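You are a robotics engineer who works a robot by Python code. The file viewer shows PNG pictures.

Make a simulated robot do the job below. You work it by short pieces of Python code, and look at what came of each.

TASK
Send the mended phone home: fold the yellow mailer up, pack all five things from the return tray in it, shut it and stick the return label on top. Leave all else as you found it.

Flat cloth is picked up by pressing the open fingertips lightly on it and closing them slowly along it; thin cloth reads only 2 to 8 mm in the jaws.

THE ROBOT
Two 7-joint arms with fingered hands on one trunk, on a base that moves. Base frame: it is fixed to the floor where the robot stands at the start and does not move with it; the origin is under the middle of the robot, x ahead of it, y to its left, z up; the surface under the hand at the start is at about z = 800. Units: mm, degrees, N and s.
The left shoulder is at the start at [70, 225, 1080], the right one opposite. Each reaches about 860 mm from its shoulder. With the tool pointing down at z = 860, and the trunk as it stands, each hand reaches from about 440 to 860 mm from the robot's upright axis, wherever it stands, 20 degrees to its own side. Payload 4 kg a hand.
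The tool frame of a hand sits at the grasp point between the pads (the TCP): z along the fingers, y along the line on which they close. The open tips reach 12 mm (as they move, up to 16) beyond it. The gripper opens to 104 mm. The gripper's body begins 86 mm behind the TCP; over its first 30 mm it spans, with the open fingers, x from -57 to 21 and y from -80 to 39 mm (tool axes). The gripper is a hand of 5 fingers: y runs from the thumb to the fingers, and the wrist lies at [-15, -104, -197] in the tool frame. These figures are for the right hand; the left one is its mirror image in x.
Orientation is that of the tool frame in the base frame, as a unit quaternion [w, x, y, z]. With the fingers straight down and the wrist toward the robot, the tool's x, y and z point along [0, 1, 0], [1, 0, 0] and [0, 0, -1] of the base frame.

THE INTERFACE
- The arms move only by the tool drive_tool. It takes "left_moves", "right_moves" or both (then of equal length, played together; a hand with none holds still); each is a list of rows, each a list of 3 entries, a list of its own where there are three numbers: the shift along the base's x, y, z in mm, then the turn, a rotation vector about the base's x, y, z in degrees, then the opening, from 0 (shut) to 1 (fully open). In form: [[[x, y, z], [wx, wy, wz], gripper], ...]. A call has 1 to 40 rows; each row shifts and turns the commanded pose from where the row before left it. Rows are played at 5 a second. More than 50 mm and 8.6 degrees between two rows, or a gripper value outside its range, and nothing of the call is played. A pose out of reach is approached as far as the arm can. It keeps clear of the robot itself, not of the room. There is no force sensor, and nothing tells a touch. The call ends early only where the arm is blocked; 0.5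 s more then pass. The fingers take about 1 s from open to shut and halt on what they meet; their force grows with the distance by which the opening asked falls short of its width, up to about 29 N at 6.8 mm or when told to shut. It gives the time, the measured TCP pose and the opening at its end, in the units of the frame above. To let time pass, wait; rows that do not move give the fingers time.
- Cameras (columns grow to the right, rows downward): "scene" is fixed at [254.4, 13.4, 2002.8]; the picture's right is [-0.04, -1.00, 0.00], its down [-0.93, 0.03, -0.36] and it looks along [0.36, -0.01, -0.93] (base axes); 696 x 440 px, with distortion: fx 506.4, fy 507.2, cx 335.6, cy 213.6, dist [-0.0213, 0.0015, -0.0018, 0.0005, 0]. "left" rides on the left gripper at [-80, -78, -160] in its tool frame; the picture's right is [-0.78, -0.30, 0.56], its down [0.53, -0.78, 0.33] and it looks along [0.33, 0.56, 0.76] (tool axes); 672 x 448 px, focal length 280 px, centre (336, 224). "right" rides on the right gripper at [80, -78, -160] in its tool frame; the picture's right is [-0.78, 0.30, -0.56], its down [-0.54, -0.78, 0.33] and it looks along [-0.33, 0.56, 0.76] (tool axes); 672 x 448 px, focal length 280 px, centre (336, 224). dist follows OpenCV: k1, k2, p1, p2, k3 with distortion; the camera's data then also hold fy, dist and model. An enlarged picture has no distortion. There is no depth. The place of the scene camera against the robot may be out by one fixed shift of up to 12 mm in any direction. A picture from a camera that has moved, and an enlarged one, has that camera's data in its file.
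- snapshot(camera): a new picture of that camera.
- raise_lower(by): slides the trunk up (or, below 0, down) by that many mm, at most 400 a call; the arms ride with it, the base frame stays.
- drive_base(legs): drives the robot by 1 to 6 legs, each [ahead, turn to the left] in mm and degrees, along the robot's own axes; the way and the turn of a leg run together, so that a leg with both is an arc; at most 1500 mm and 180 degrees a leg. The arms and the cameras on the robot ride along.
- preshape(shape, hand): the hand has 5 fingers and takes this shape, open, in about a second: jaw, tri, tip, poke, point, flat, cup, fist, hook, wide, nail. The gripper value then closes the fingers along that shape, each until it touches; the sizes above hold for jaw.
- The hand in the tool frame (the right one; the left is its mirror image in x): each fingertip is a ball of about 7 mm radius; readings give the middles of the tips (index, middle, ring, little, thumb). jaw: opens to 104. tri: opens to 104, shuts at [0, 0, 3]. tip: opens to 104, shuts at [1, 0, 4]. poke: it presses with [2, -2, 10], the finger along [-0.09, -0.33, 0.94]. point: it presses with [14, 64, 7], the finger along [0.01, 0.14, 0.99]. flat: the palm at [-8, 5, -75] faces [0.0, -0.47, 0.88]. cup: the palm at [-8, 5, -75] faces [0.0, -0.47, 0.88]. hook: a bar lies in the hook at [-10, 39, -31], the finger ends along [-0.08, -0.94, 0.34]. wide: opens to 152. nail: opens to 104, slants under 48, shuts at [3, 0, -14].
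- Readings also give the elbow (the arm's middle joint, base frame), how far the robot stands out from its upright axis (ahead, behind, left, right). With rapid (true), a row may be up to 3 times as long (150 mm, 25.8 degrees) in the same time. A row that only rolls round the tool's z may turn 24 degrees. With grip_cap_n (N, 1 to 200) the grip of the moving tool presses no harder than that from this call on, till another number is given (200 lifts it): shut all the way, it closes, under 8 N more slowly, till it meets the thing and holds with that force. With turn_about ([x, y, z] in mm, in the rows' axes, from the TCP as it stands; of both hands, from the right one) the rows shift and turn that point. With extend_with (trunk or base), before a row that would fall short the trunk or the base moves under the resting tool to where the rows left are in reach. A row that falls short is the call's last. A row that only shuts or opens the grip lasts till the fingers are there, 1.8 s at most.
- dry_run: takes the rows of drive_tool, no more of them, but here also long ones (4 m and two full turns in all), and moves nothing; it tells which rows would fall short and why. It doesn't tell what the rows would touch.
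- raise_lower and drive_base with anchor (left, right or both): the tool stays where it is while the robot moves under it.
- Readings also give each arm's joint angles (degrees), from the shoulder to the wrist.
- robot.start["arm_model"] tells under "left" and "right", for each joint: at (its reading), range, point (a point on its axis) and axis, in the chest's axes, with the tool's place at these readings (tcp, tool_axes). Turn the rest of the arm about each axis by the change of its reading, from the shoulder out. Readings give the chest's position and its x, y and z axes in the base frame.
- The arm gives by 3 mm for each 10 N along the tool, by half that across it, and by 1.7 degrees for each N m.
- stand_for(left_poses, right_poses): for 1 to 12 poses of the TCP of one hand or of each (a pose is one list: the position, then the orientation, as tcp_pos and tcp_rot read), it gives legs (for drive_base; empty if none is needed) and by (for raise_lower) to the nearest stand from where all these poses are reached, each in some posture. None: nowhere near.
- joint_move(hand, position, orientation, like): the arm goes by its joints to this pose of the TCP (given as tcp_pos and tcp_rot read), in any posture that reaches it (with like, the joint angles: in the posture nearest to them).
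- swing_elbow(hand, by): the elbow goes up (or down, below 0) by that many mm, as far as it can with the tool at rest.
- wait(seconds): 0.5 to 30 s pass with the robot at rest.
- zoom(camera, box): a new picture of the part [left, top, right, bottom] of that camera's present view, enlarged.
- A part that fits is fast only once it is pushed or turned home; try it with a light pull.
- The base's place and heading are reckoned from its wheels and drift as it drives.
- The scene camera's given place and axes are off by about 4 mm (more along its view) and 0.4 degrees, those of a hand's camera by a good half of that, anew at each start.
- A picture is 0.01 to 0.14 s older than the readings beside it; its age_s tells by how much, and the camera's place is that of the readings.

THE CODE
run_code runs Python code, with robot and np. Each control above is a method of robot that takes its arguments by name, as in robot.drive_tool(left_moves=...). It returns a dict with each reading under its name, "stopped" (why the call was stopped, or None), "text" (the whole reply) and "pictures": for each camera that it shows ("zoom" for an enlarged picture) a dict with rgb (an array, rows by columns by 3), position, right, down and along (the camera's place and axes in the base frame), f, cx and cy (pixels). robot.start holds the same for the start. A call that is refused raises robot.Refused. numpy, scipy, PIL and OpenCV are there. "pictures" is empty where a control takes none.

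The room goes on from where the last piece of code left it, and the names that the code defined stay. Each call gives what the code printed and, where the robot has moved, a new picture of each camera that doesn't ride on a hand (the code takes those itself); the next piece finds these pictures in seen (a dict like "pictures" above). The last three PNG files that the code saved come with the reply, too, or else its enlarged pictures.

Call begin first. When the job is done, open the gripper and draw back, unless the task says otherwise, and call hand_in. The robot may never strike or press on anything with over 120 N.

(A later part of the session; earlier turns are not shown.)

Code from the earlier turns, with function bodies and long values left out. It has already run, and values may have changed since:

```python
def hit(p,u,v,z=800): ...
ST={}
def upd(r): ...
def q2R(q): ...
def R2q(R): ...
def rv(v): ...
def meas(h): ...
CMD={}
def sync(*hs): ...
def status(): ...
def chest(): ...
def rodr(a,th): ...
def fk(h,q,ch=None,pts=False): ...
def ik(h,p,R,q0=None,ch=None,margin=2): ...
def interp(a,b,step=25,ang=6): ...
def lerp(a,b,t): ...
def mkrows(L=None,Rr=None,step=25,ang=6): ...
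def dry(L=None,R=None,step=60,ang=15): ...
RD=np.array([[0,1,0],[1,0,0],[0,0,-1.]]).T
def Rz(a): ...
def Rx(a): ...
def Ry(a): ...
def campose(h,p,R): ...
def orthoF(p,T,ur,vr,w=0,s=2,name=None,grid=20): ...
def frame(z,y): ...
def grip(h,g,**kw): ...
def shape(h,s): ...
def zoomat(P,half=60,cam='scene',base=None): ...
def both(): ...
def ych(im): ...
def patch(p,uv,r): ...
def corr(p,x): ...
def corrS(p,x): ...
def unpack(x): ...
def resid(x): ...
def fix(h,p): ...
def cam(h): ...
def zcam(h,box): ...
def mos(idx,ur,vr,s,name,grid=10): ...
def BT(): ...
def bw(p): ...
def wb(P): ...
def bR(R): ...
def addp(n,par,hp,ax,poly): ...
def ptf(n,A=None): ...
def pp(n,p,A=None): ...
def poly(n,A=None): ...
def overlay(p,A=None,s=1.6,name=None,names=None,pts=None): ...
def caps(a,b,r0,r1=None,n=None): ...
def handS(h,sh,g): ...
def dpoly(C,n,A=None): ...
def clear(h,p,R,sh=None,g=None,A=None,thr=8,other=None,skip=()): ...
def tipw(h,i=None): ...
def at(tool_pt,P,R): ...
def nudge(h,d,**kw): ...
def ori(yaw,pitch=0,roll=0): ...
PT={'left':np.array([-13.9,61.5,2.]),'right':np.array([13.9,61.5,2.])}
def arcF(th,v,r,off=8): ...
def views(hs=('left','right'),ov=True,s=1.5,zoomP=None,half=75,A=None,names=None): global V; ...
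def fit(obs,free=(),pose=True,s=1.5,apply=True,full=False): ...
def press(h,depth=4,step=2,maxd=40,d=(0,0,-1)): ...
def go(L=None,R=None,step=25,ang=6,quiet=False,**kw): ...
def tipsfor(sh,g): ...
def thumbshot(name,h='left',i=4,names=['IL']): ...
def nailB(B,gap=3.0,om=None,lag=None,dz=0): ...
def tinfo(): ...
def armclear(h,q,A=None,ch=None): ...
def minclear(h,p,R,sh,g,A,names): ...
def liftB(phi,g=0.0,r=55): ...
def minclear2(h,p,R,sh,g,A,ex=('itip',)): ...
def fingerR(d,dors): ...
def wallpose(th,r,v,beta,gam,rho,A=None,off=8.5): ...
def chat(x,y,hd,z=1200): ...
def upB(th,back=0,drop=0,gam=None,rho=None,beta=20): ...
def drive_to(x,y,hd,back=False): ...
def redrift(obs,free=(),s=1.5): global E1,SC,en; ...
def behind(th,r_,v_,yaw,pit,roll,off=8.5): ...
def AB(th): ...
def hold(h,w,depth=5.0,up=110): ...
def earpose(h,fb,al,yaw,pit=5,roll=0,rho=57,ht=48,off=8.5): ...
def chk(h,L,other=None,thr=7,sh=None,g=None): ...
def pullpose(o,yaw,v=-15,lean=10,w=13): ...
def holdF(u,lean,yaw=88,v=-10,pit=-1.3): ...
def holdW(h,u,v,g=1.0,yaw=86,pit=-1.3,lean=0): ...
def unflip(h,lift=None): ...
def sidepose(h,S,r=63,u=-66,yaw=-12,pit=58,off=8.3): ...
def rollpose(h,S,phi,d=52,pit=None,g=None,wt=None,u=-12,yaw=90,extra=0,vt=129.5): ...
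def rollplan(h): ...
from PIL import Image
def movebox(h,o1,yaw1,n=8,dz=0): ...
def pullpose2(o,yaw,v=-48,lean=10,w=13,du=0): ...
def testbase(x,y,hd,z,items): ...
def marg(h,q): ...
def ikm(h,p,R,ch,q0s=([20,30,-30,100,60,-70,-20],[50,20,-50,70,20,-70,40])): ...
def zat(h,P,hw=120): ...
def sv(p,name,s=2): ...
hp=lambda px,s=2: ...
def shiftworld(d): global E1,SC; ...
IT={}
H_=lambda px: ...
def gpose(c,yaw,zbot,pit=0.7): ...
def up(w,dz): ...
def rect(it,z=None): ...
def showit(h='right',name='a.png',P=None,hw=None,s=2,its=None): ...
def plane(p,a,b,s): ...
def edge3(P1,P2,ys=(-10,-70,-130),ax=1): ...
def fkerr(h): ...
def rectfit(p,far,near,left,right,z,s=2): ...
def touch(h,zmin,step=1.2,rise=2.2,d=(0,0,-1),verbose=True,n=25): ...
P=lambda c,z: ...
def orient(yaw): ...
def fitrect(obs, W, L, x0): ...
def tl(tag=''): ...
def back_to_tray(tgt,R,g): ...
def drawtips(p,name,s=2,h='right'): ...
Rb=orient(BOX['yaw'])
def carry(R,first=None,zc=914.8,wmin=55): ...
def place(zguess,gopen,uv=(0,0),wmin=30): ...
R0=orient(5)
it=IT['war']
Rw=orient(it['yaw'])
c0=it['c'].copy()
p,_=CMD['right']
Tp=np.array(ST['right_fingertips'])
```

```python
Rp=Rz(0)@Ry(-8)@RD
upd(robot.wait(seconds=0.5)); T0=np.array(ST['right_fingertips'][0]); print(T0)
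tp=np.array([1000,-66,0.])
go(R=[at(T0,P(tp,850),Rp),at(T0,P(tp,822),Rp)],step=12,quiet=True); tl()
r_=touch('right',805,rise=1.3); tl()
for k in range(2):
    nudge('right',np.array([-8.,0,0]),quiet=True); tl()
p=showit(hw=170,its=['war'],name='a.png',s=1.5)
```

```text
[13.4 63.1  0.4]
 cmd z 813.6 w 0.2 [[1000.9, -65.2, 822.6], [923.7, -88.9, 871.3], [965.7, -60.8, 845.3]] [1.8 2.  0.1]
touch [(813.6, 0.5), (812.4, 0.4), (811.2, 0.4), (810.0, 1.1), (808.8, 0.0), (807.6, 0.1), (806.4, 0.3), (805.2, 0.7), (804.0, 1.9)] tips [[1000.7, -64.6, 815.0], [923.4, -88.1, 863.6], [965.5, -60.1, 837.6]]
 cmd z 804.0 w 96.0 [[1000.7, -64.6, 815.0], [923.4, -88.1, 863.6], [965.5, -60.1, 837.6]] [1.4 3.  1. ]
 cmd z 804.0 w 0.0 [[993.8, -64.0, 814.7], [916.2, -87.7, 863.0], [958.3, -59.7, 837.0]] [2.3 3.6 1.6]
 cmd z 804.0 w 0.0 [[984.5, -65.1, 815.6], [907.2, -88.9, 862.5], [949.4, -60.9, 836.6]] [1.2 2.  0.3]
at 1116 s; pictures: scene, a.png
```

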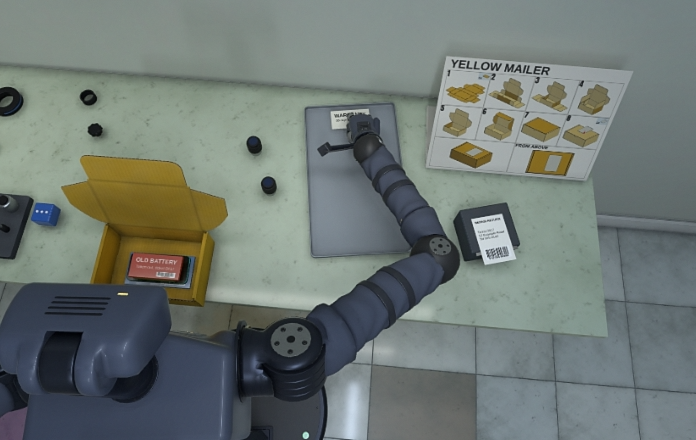

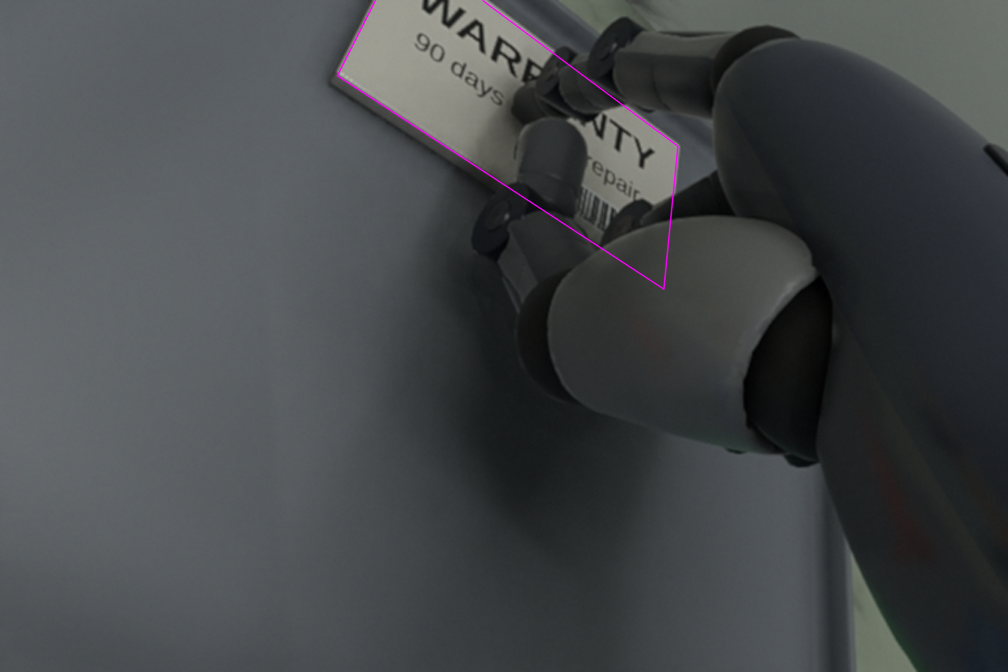

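```python
for k in range(2):
    nudge('right',np.array([0,0,-1.5]),quiet=True); tl()
for k in range(2):
    nudge('right',np.array([-7.,0,0]),quiet=True); tl()
p=showit(hw=170,its=['war'],name='a.png',s=1.5,P=[975,-66,812])
```

```text
cmd z 802.5 w 96.2 [[985.2, -62.2, 813.4], [907.4, -86.5, 861.9], [949.6, -58.5, 836.0]] [2.  2.9 1.8]
 cmd z 801.0 w 0.0 [[984.8, -62.1, 813.7], [906.8, -86.5, 861.8], [949.1, -58.4, 836.1]] [0.4 1.6 4.7]
 cmd z 801.0 w 0.0 [[980.4, -60.4, 815.1], [900.4, -85.5, 861.3], [942.7, -57.4, 835.6]] [0.7 2.2 3.5]
 cmd z 801.0 w 96.1 [[971.9, -62.1, 814.8], [894.9, -85.7, 862.1], [937.1, -57.6, 836.4]] [1.2 1.9 5.1]
at 1121 s; pictures: scene, a.png
```

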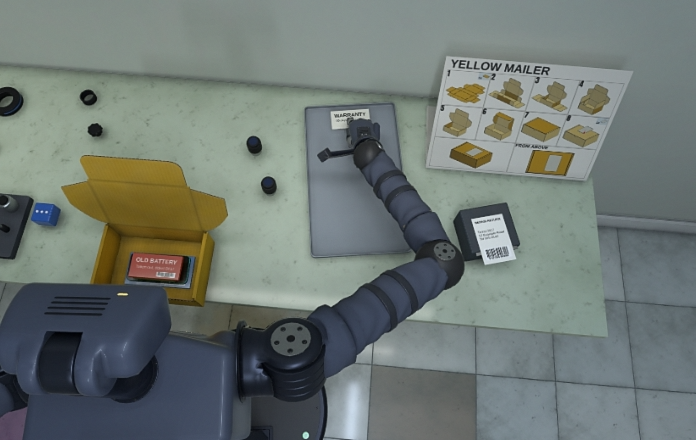

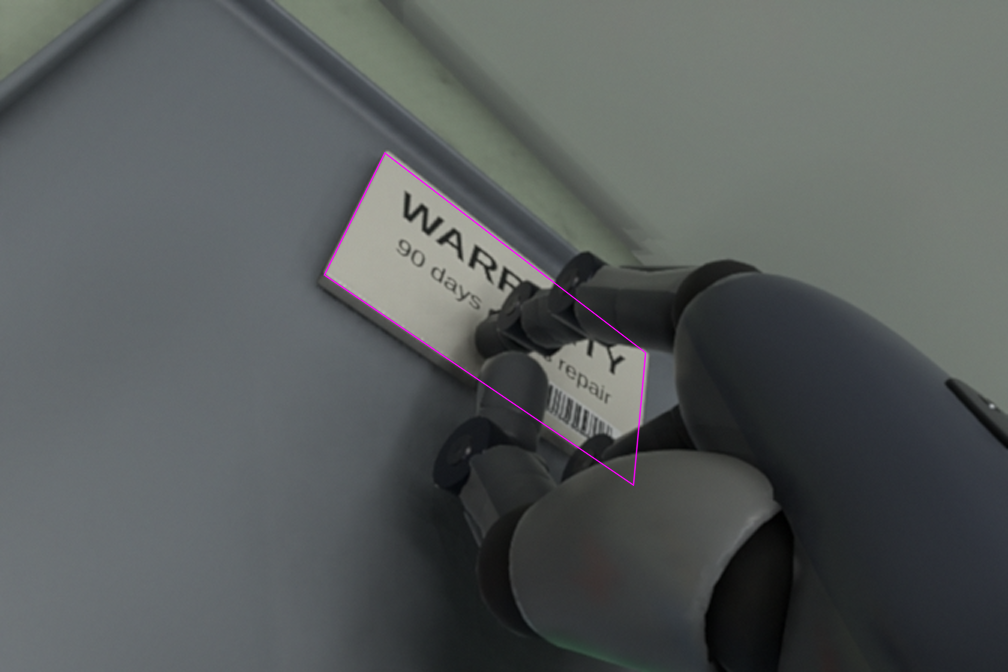

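```python
p,R=CMD['right']
go(R=[(p+[0,0,12],R),(p+[20,0,70],Rw)],step=12,quiet=True)
shape('right','jaw'); shape('right','tri'); grip('right',0.25,grip_cap_n=20); sync('right')
T_=np.array(ST['right_fingertips']); print(T_)
Tf=np.array([0,20.8,3.6]); Rh=Rz(2.1)@Ry(9)@RD
tp=np.array([1014.5,-65.5,0.])
go(R=[at(Tf,P(tp,850),Rh),at(Tf,P(tp,823),Rh)],step=12,quiet=True); tl()
r_=touch('right',810,rise=1.3); tl()
p=showit(hw=170,its=['war'],name='b.png',s=1.5,P=[1000,-66,812])
for k in range(3):
    nudge('right',np.array([-7.,0,0]),quiet=True); tl()
p=showit(hw=170,its=['war'],name='a.png',s=1.5,P=[975,-66,812])
```

```text
[[  9.6  17.1   3.5]
 [ -9.   18.7   3.1]
 [-25.2  -6.8 -55.9]
 [-36.   -7.7 -62.6]
 [ -0.4 -19.3   2.6]]
 cmd z 829.8 w 27.5 [[1012.7, -56.8, 822.1], [1014.1, -74.3, 822.6], [973.5, -67.0, 829.7]] [-0.9 -3.  -1.3]
touch [(829.8, -0.7), (828.6, -0.7), (827.4, -1.2), (826.2, -1.5), (825.0, -0.2), (823.8, -0.5), (822.6, 0.7)] tips [[1012.5, -56.8, 816.2], [1013.8, -74.3, 816.6], [973.2, -67.0, 823.7]]
 cmd z 822.6 w 27.5 [[1012.5, -56.8, 816.2], [1013.8, -74.3, 816.6], [973.2, -67.0, 823.7]] [-0.5 -2.   0.4]
 cmd z 822.6 w 27.5 [[1008.0, -54.5, 816.9], [1007.5, -73.6, 817.1], [966.9, -66.3, 824.2]] [-0.6  0.5  2.4]
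 cmd z 822.6 w 27.6 [[1000.2, -54.1, 817.5], [1000.1, -71.9, 817.7], [959.5, -64.6, 824.6]] [0.3 0.8 2.2]
 cmd z 822.6 w 25.4 [[994.3, -56.5, 815.7], [994.4, -73.1, 817.4], [953.8, -65.9, 824.4]] [0.2 1.  2.9]
at 1137 s; pictures: scene, b.png, a.png
```

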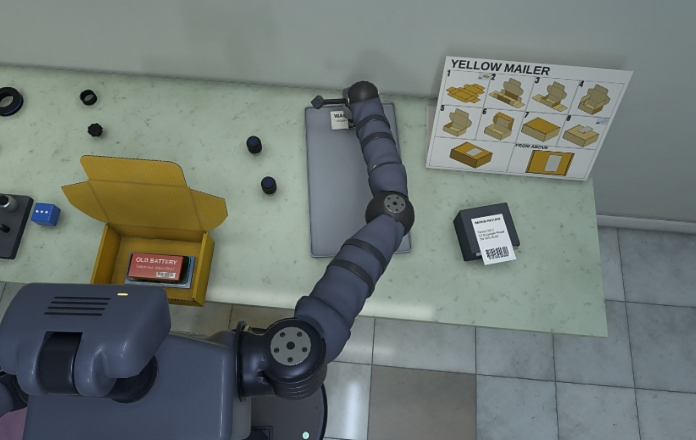

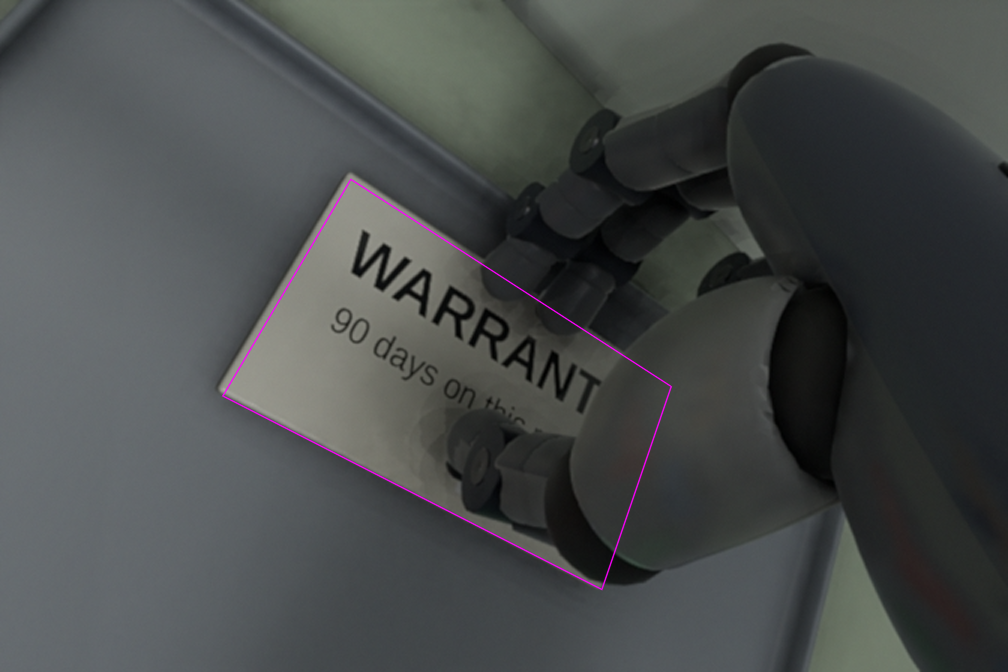

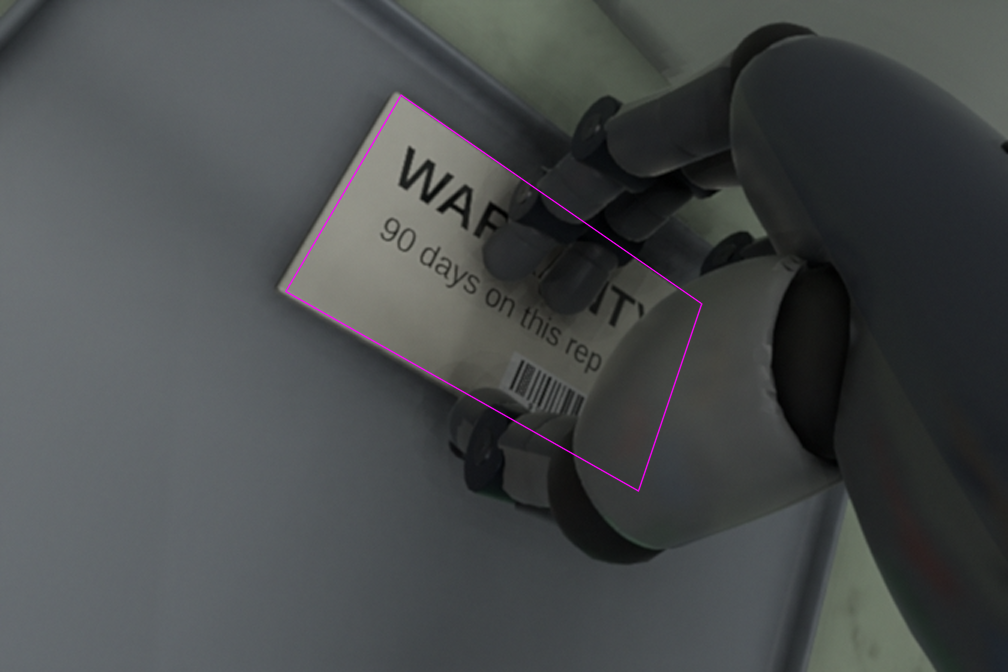

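```python
nudge('right',np.array([0,0,8.]),quiet=True)
tp=np.array([1019,-65.5,0.])
go(R=[at(Tf,P(tp,824),Rh),at(Tf,P(tp,821),Rh)],step=8,quiet=True); tl()
r_=touch('right',812,rise=1.8); tl()
p=showit(hw=170,its=['war'],name='b.png',s=1.5,P=[1000,-66,812])
for k in range(4):
    nudge('right',np.array([-5.,0,0]),quiet=True); tl()
p=showit(hw=170,its=['war'],name='a.png',s=1.5,P=[975,-66,812])
```

```text
cmd z 827.8 w 28.0 [[1017.9, -55.7, 820.0], [1019.0, -73.9, 820.0], [978.4, -66.6, 827.1]] [-0.5  1.2 -0.2]
touch [(827.8, -0.5), (826.6, -0.4), (825.4, -0.2), (824.2, -0.6), (823.0, 0.2), (821.8, 1.4)] tips [[1017.1, -57.1, 815.6], [1018.3, -74.7, 816.7], [977.6, -68.0, 822.8]]
 cmd z 821.8 w 28.0 [[1017.1, -57.1, 815.6], [1018.3, -74.7, 816.7], [977.6, -68.0, 822.8]] [-0.5 -0.2  1.9]
 cmd z 821.8 w 27.4 [[1014.7, -55.9, 816.2], [1014.2, -72.1, 816.3], [973.4, -66.9, 823.2]] [0.6 0.1 2.7]
 cmd z 821.8 w 26.8 [[1008.0, -56.7, 816.1], [1008.7, -74.5, 815.1], [968.2, -67.2, 822.4]] [-0.2 -0.7  1.8]
 cmd z 821.8 w 26.2 [[1003.3, -57.6, 815.7], [1004.1, -73.6, 815.5], [963.4, -67.1, 822.9]] [0.1 0.  1.8]
 cmd z 821.8 w 26.8 [[997.6, -56.3, 816.7], [998.3, -73.4, 816.0], [957.6, -67.0, 823.3]] [-0.5  0.1  1.8]
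at 1147 s; pictures: scene, b.png, a.png
```

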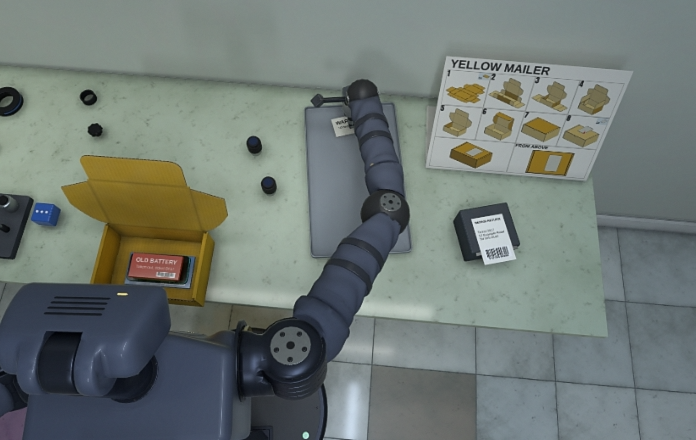

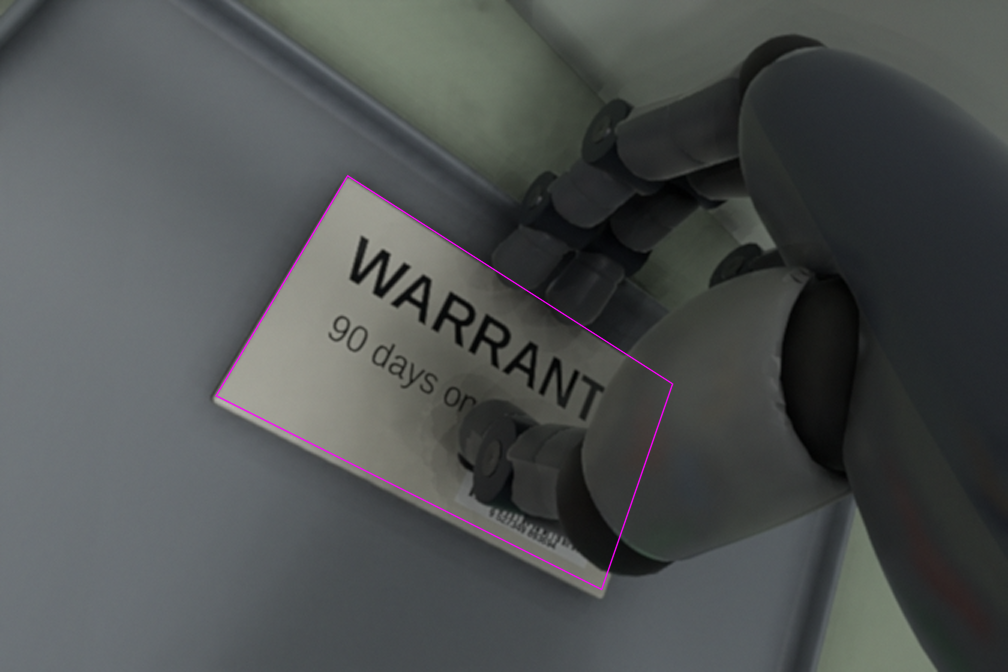

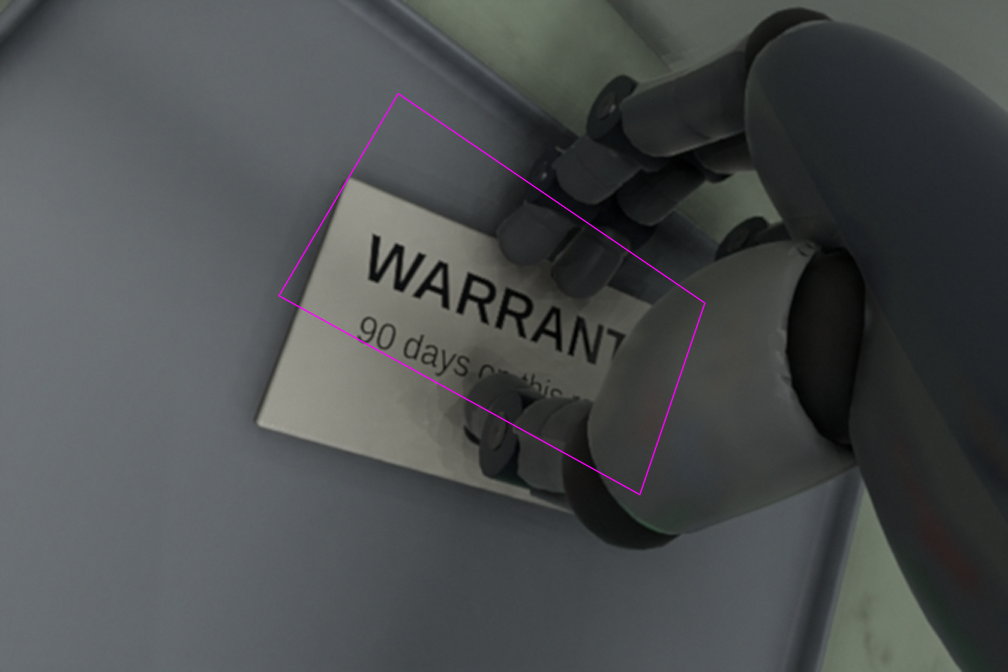

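```python
nudge('right',np.array([0,0,6.]),quiet=True)
tp=np.array([1008,-69,0.]); Rh=Rz(6)@Ry(11)@RD
go(R=[at(Tf,P(tp,823),Rh),at(Tf,P(tp,818),Rh)],step=8,quiet=True); tl()
r_=touch('right',808,rise=1.6); tl()
nudge('right',np.array([0,0,1.2]),quiet=True)
p,R=CMD['right']
go(R=[(p+[-30,-2,0],R),(p+[-110,0,0],Rz(-6)@R)],step=6,quiet=True); tl()
p,R=CMD['right']
go(R=[(p+[6,0,1],R),(p+[6,0,25],R),(P(p+[6,0,0],850),orient(0),0.7)],step=10,quiet=True)
p1=zcam('right',[130,140,490,380]); sv(p1,'a.png',2)
```

```text
cmd z 825.5 w 26.9 [[1005.8, -58.6, 817.9], [1007.3, -75.8, 817.0], [966.9, -71.8, 826.0]] [-0.8  0.8  0.3]
touch [(825.5, 0.0), (824.3, -0.3), (823.1, -0.3), (821.9, -0.7), (820.7, -0.6), (819.5, -0.2), (818.3, 0.9), (817.1, 2.7)] tips [[1005.4, -58.4, 811.9], [1007.6, -75.5, 811.0], [967.1, -71.3, 819.8]]
 cmd z 817.1 w 26.6 [[1005.4, -58.4, 811.9], [1007.6, -75.5, 811.0], [967.1, -71.3, 819.8]] [-0.8  0.9  3.4]
 cmd z 818.3 w 26.6 [[898.2, -61.2, 811.7], [898.7, -78.4, 811.0], [858.8, -70.2, 819.7]] [1.8 0.7 1.2]
at 1162 s; pictures: scene, a.png
```

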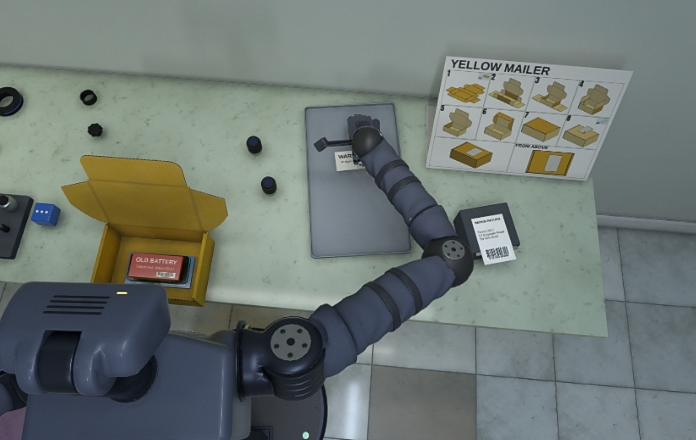

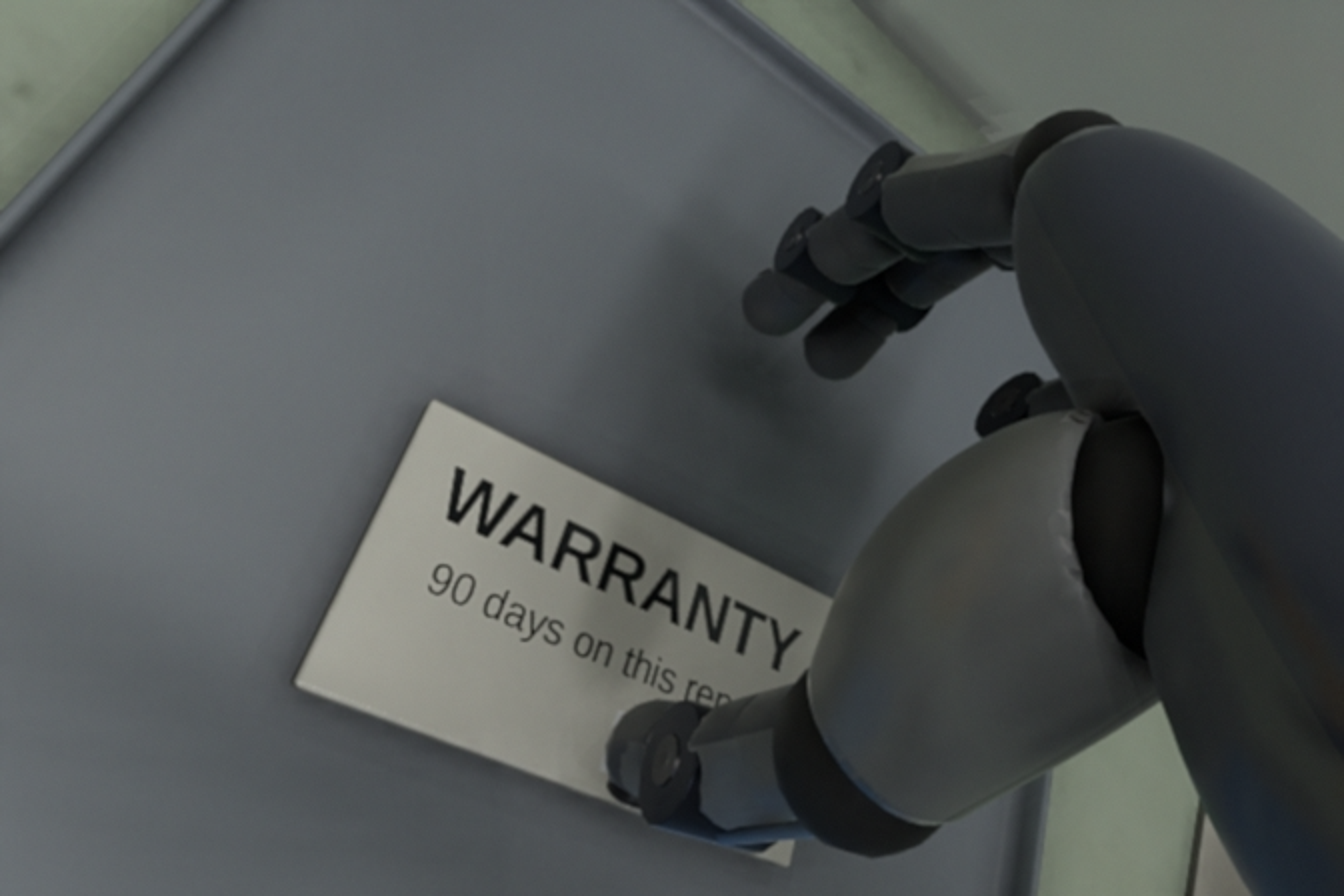

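```python
C=np.array([hit(p1,*hp(px),z=810.3) for px in ((433,400),(296,683),(789,864))]); print(C.round(1),np.linalg.norm(C[0]-C[1]),np.linalg.norm(C[1]-C[2]))
cg=(C[0]+C[2])/2; yg=np.degrees(np.arctan2(*(C[1]-C[2])[1::-1]))-90; print(cg,yg)
IT['war'].update(c=cg,yaw=yg); Rw=orient(yg); c0=cg.copy()
go(R=[(P(c0,835),Rw,0.65),(P(c0,820),Rw)],step=8,quiet=True); tl()
r_=touch('right',807,rise=1.8); tl()
nudge('right',np.array([0,0,r_-0.8]),quiet=True); tl()
grip('right',0,grip_cap_n=4); tl('shut')
upd(robot.wait(seconds=1.5)); tl('wait')
p0=zcam('right',[130,140,490,380])
for dz in (1.5,2,3,4):
    nudge('right',np.array([0,0,float(dz)]),quiet=True); tl('up')
p2=zcam('right',[130,140,490,380])
Image.fromarray(np.vstack([p0['rgb'],p2['rgb']])).resize((1008,1344)).save('a.png')
```

```text
[[ 885.5  -17.2  810.3]
 [ 830.6  -20.8  810.3]
 [ 837.5 -124.5  810.3]] 54.957228396635884 103.93978387832024
[861.5 -70.9 810.3] 3.7731482056028796
 cmd z 820.0 w 65.7 [[901.4, -60.5, 816.0], [903.2, -78.0, 816.8], [818.8, -75.1, 816.4]] [ 1.1  0.6 -0.2]
touch [(820.0, -0.2), (818.8, -0.5), (817.6, 0.3), (816.4, -0.3), (815.2, 1.0), (814.0, 2.1)] tips [[901.8, -58.7, 812.2], [903.6, -76.2, 813.0], [819.2, -73.3, 812.6]]
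 cmd z 814.0 w 65.8 [[901.8, -58.7, 812.2], [903.6, -76.2, 813.0], [819.2, -73.3, 812.6]] [1.5 0.6 2.3]
 cmd z 815.6 w 69.9 [[902.1, -58.4, 812.7], [903.9, -75.8, 813.5], [820.2, -73.0, 811.8]] [1.8 0.6 1.8]
shut cmd z 815.6 w 49.9 [[890.3, -60.9, 812.2], [892.6, -78.7, 812.0], [824.1, -75.2, 811.8]] [1.2 0.3 0.5]
wait cmd z 815.6 w 47.9 [[888.5, -60.5, 812.2], [891.0, -77.8, 812.6], [825.7, -74.0, 812.6]] [1.4 1.2 1.4]
up cmd z 817.1 w 47.5 [[887.9, -58.9, 813.9], [890.0, -75.9, 814.3], [826.1, -74.0, 813.8]] [0.9 1.1 0.7]
up cmd z 819.1 w 40.9 [[882.8, -61.2, 816.6], [886.7, -77.2, 816.6], [828.5, -73.5, 816.3]] [0.6 0.8 0.6]
up cmd z 822.1 w 39.5 [[885.5, -61.9, 816.4], [889.3, -77.9, 816.4], [832.1, -73.5, 815.6]] [ 2.2  0.4 -0.9]
up cmd z 826.1 w 39.7 [[884.8, -61.1, 821.0], [887.9, -77.0, 821.1], [831.4, -72.7, 820.2]] [ 0.8  0.3 -0.4]
at 1175 s; pictures: scene, a.png
```

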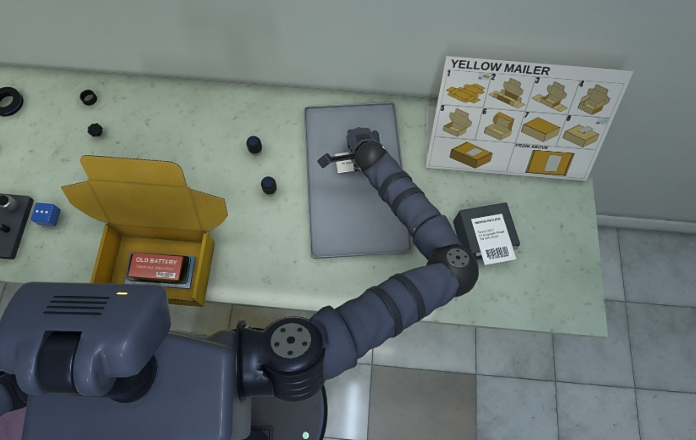

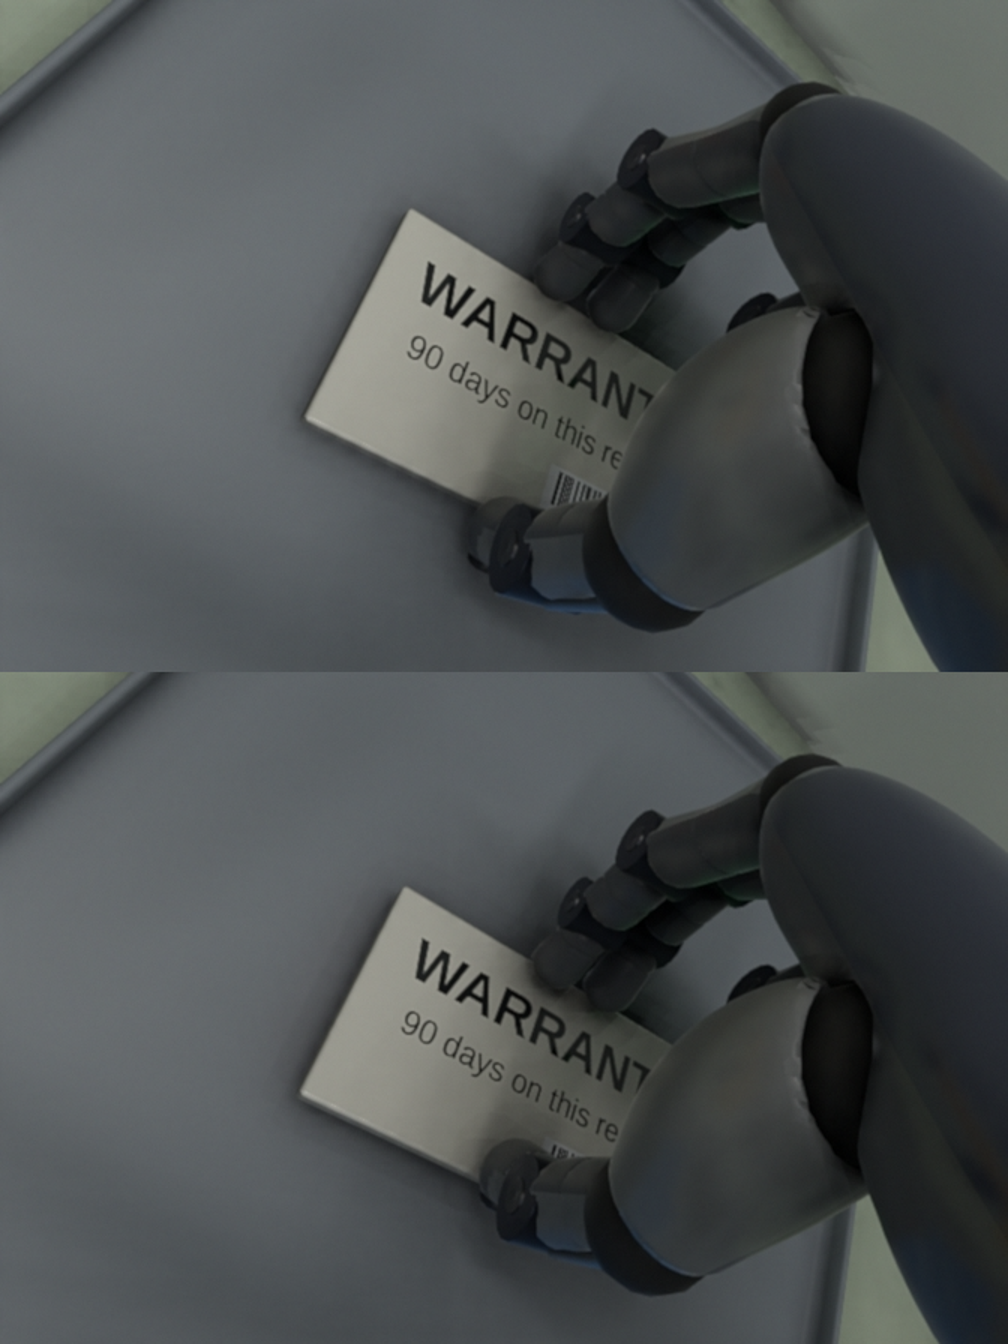

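```python
R0=orient(3)
go(R=[(np.array([770,-65,827.]),R0)],step=10,quiet=True); tl()
p=CMD['right'][0]
for k in range(2):
    go(R=[(p+[0,25,3],R0),(p+[0,-20,3],R0),(p+[20,0,12],R0),(p+[20,0,1],R0),(p+[20,0,12],R0),(p,R0)],step=25,quiet=True); tl()
    if ST['right_width']<30: break
upd(robot.raise_lower(by=140,anchor='right')); sync('left'); tl('trunk')
upd(robot.wait(seconds=3)); tl()
p3=zcam('right',[130,140,490,380])
Image.fromarray(np.vstack([p2['rgb'],p3['rgb']])).resize((1008,1344)).save('a.png')
```

```text
cmd z 827.0 w 39.5 [[793.2, -56.8, 822.9], [796.1, -72.7, 822.9], [739.7, -67.6, 822.1]] [ 1.4 -0.1 -0.4]
 cmd z 827.0 w 29.1 [[784.5, -55.5, 824.5], [786.3, -72.8, 825.2], [744.2, -66.6, 825.3]] [-1.1  0.2  2.1]
trunk cmd z 827.0 w 0.0 [[772.2, -55.9, 823.7], [773.8, -72.9, 823.5], [762.7, -65.8, 824.7]] [-0.3 -1.4  0.1]
 cmd z 827.0 w 0.0 [[772.3, -55.9, 824.2], [773.9, -72.9, 824.0], [762.8, -65.8, 825.2]] [-0.6 -0.8  0.3]
at 1188 s; pictures: scene, a.png
```

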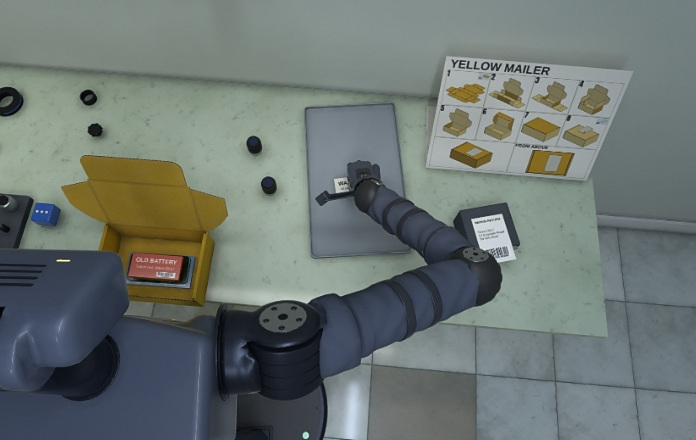

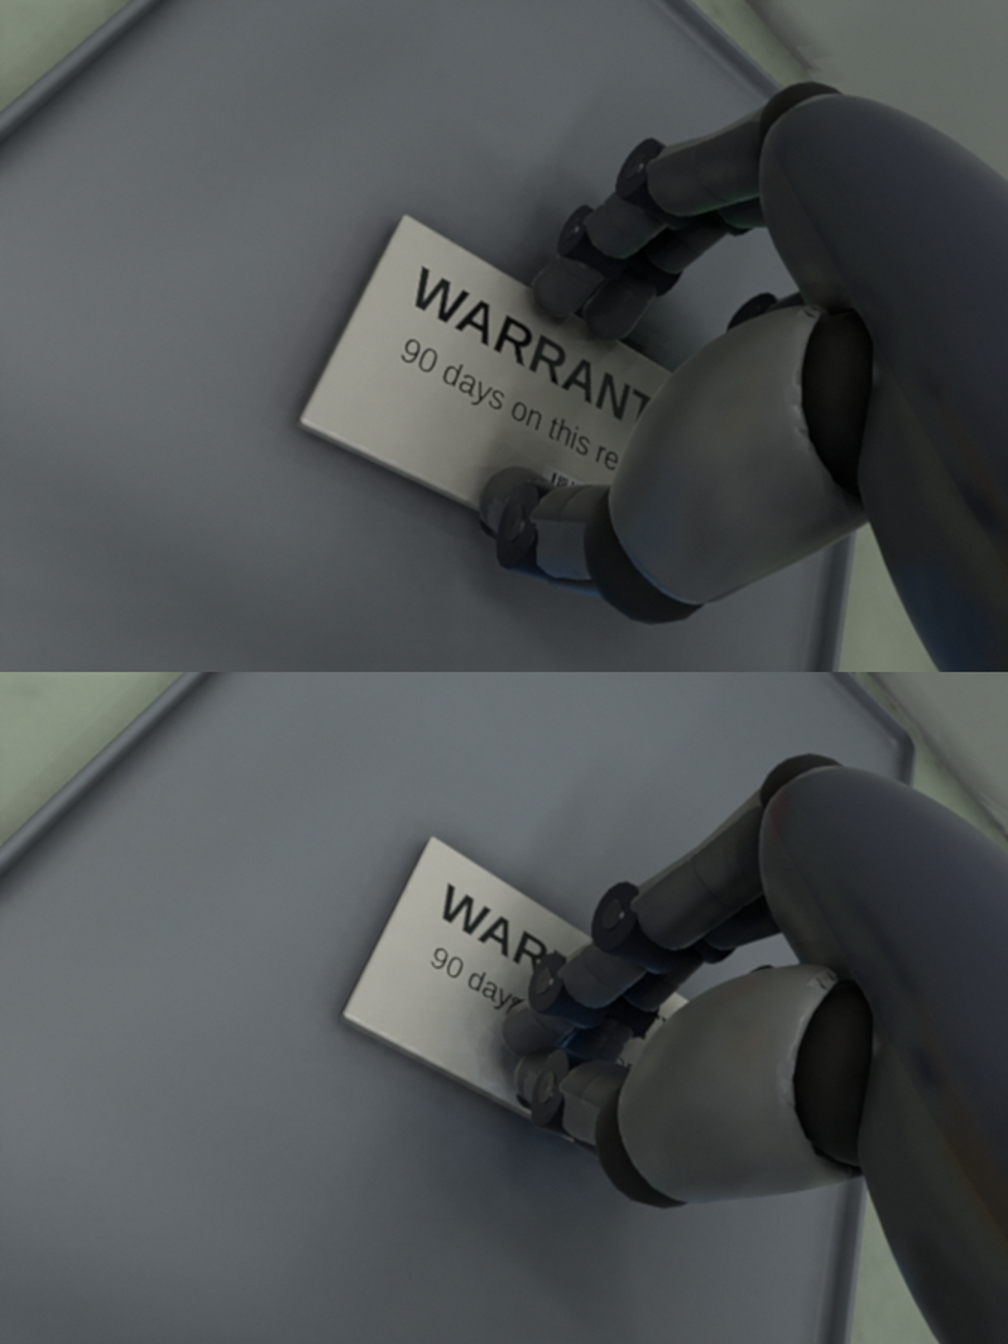

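```python
grip('right',0.66,grip_cap_n=20)
go(R=[(np.array([800,-65,850.]),orient(0))],quiet=True)
p1=zcam('right',[130,140,490,380]); sv(p1,'a.png',2)
```

```text
at 1192 s; pictures: scene, a.png
```

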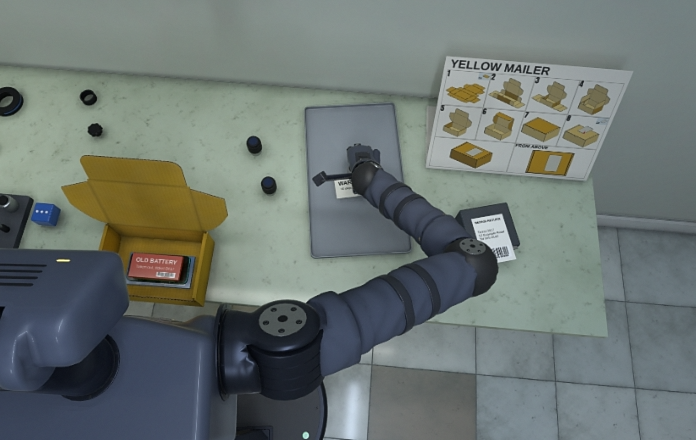

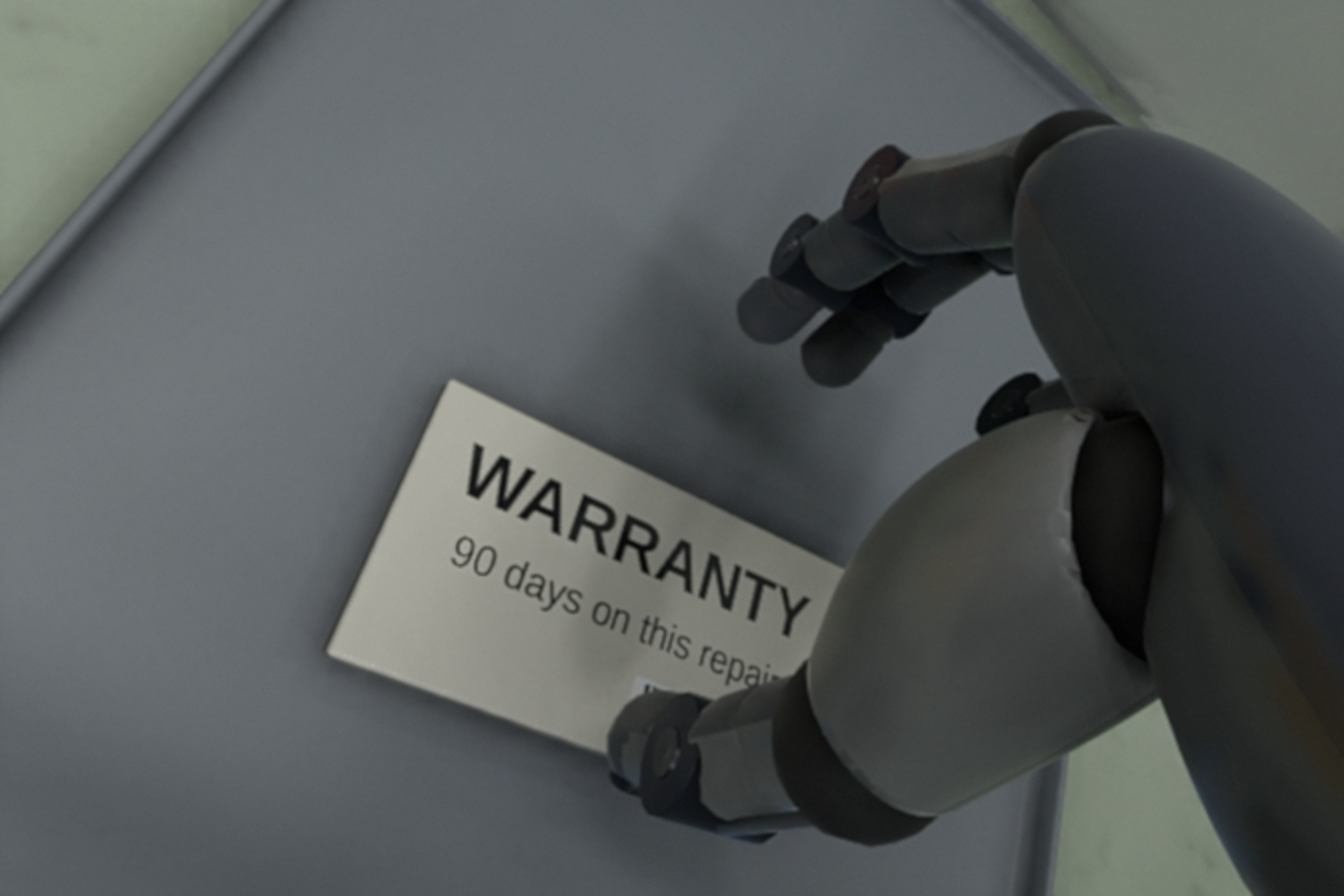

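```python
C=np.array([hit(p1,*hp(px),z=810.3) for px in ((451,379),(328,653),(605,756),(843,570))]); print(C.round(1))
d=(C[1]-C[2])+(C[0]-C[3]); d/=np.linalg.norm(d); yg=np.degrees(np.arctan2(d[1],d[0]))-90; cg=(C[0]+C[1])/2-d*52; print(cg,yg)
Rw=orient(yg); c0=cg.copy()
go(R=[(P(c0,835),Rw,0.65),(P(c0,820),Rw)],step=8,quiet=True); tl()
r_=touch('right',807,rise=1.8); tl()
nudge('right',np.array([0,0,r_-1.2]),quiet=True); tl()
grip('right',0,grip_cap_n=6); tl('shut')
upd(robot.wait(seconds=1.0)); tl('wait')
z0=CMD['right'][0][2]
R1=orient(1)
go(R=[(np.array([740,-40,z0+0.5]),R1),(np.array([710,-12,z0+0.5]),R1)],step=6,quiet=True); tl('slid')
for dz in (1.5,2,3,4):
    nudge('right',np.array([0,0,float(dz)]),quiet=True); tl('up')
R2=Rz(1)@Rx(7)@Ry(-0.7)@RD
if ST['right_width']>33:
    go(R=[(np.array([710,-12,z0+13]),R2),(np.array([710,26,z0+13]),R2)],step=4,ang=2,quiet=True); tl('over')
p1=zcam('right',[130,140,490,380]); sv(p1,'a.png',2)
```

```text
[[ 809.3  -13.3  810.3]
 [ 753.4  -18.1  810.3]
 [ 757.5  -74.6  810.3]
 [ 817.7 -116.2  810.3]]
[785.4 -67.6 810.3] 4.501070855968152
 cmd z 820.0 w 69.6 [[825.1, -55.4, 817.0], [826.6, -73.9, 817.0], [743.2, -71.7, 816.7]] [-1.3 -0.7  0.1]
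touch [(820.0, -0.0), (818.8, 0.3), (817.6, -0.8), (816.4, 0.7), (815.2, 1.0), (814.0, 1.6), (812.8, 2.4)] tips [[824.1, -54.8, 811.9], [824.3, -73.8, 811.6], [742.8, -71.3, 813.0]]
 cmd z 812.8 w 64.2 [[824.1, -54.8, 811.9], [824.3, -73.8, 811.6], [742.8, -71.3, 813.0]] [-1.8 -0.4  2.6]
 cmd z 813.8 w 67.4 [[824.7, -53.5, 813.2], [825.6, -71.8, 811.9], [743.3, -70.5, 813.6]] [-1.7  0.7  1.2]
shut cmd z 813.8 w 59.0 [[816.1, -55.0, 812.0], [820.4, -72.0, 812.6], [743.9, -69.7, 812.9]] [-2.   0.7  1.7]
wait cmd z 813.8 w 49.5 [[813.6, -56.8, 811.7], [815.3, -73.2, 811.1], [747.1, -71.7, 811.9]] [1.  0.2 2.9]
slid cmd z 814.3 w 39.7 [[733.6, -3.6, 815.3], [735.8, -19.6, 815.3], [680.4, -13.5, 815.8]] [ 1.4 -1.8  3.9]
up cmd z 815.8 w 39.5 [[733.3, -4.2, 815.6], [735.5, -20.2, 815.6], [680.0, -14.0, 816.4]] [ 0.5 -0.3  3. ]
up cmd z 817.8 w 39.4 [[732.8, -3.3, 814.1], [734.3, -19.3, 814.5], [679.6, -12.6, 815.5]] [-1.1 -0.1  0.7]
up cmd z 820.8 w 39.4 [[731.4, -4.9, 818.2], [733.8, -20.5, 817.7], [676.9, -13.6, 818.0]] [-1.8 -0.5 -0.8]
up cmd z 824.8 w 39.4 [[730.6, -4.4, 824.6], [733.0, -20.0, 824.1], [676.1, -13.1, 824.4]] [-1.5  0.1  0.7]
over cmd z 826.8 w 39.4 [[731.4, 35.5, 826.9], [733.8, 20.0, 824.6], [676.9, 26.9, 825.5]] [-1.3 -0.6  0.3]
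at 1211 s; pictures: scene, a.png
```

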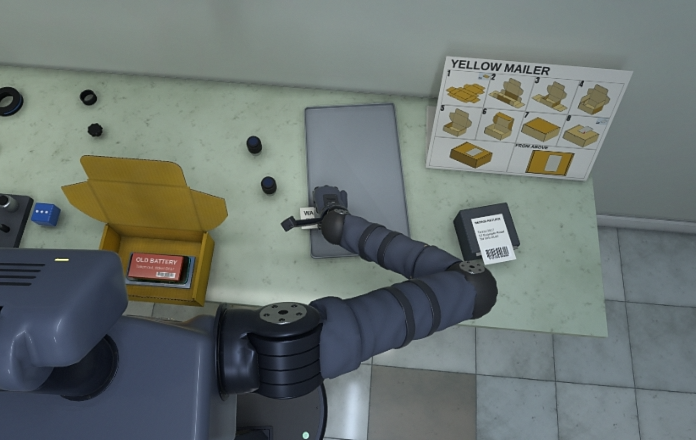

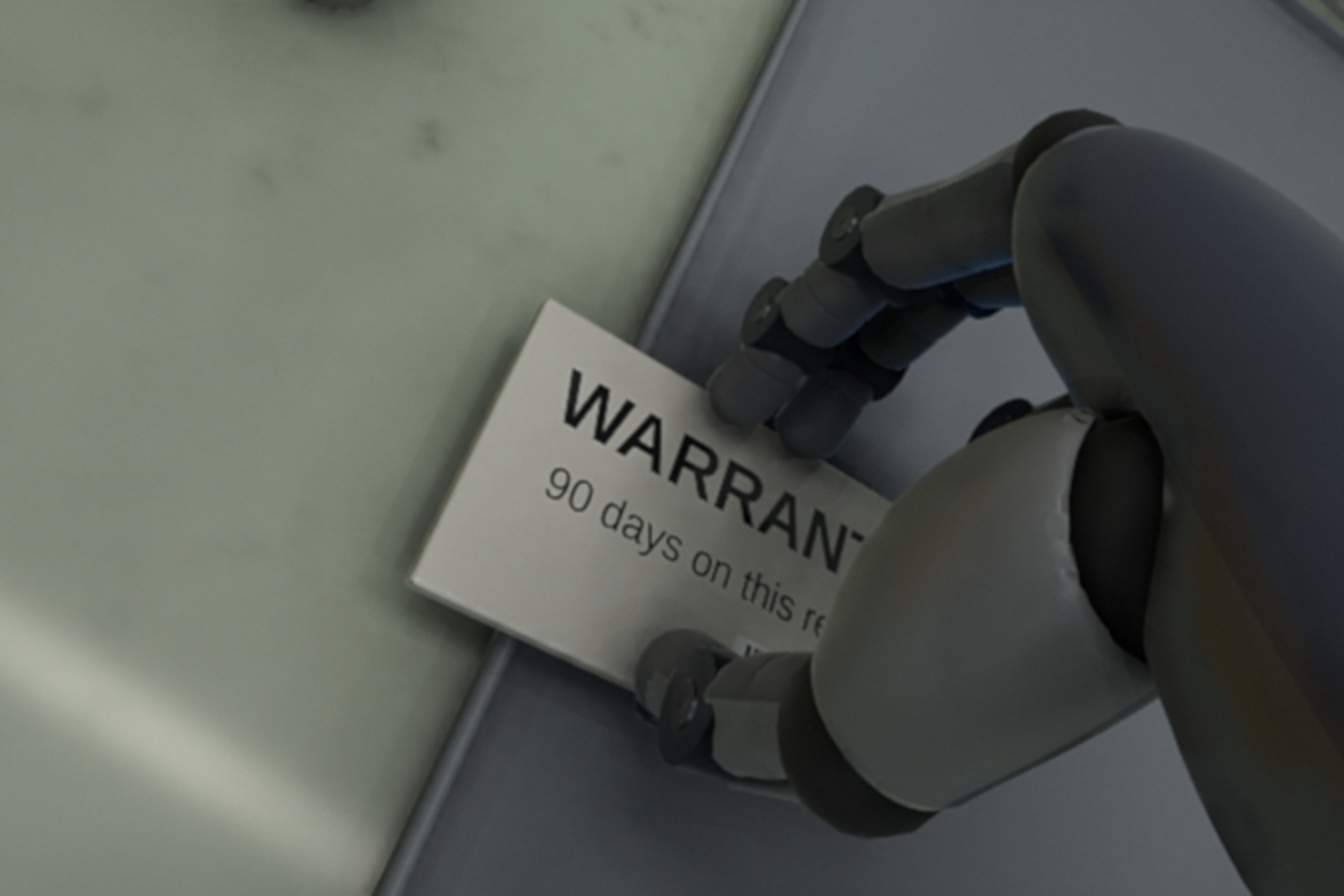

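```python
nudge('right',np.array([0,0,-2.6]),quiet=True); tl()
p,R=CMD['right']
go(R=[(p,R,0.5),(p,R,0.58),(p,R,0.68)],quiet=True,grip_cap_n=10); tl()
go(R=[(p+[0,0,22],R)],step=8,quiet=True)
p1=zcam('right',[130,160,490,400]); sv(p1,'a.png',2)
```

```text
cmd z 824.2 w 39.4 [[731.4, 35.2, 824.4], [733.8, 19.7, 822.1], [676.9, 26.4, 823.0]] [-1.6  0.1  1. ]
 cmd z 824.2 w 70.6 [[751.9, 36.4, 823.5], [751.0, 19.7, 821.3], [667.3, 26.2, 821.5]] [-1.4  0.   1. ]
at 1216 s; pictures: scene, a.png
```

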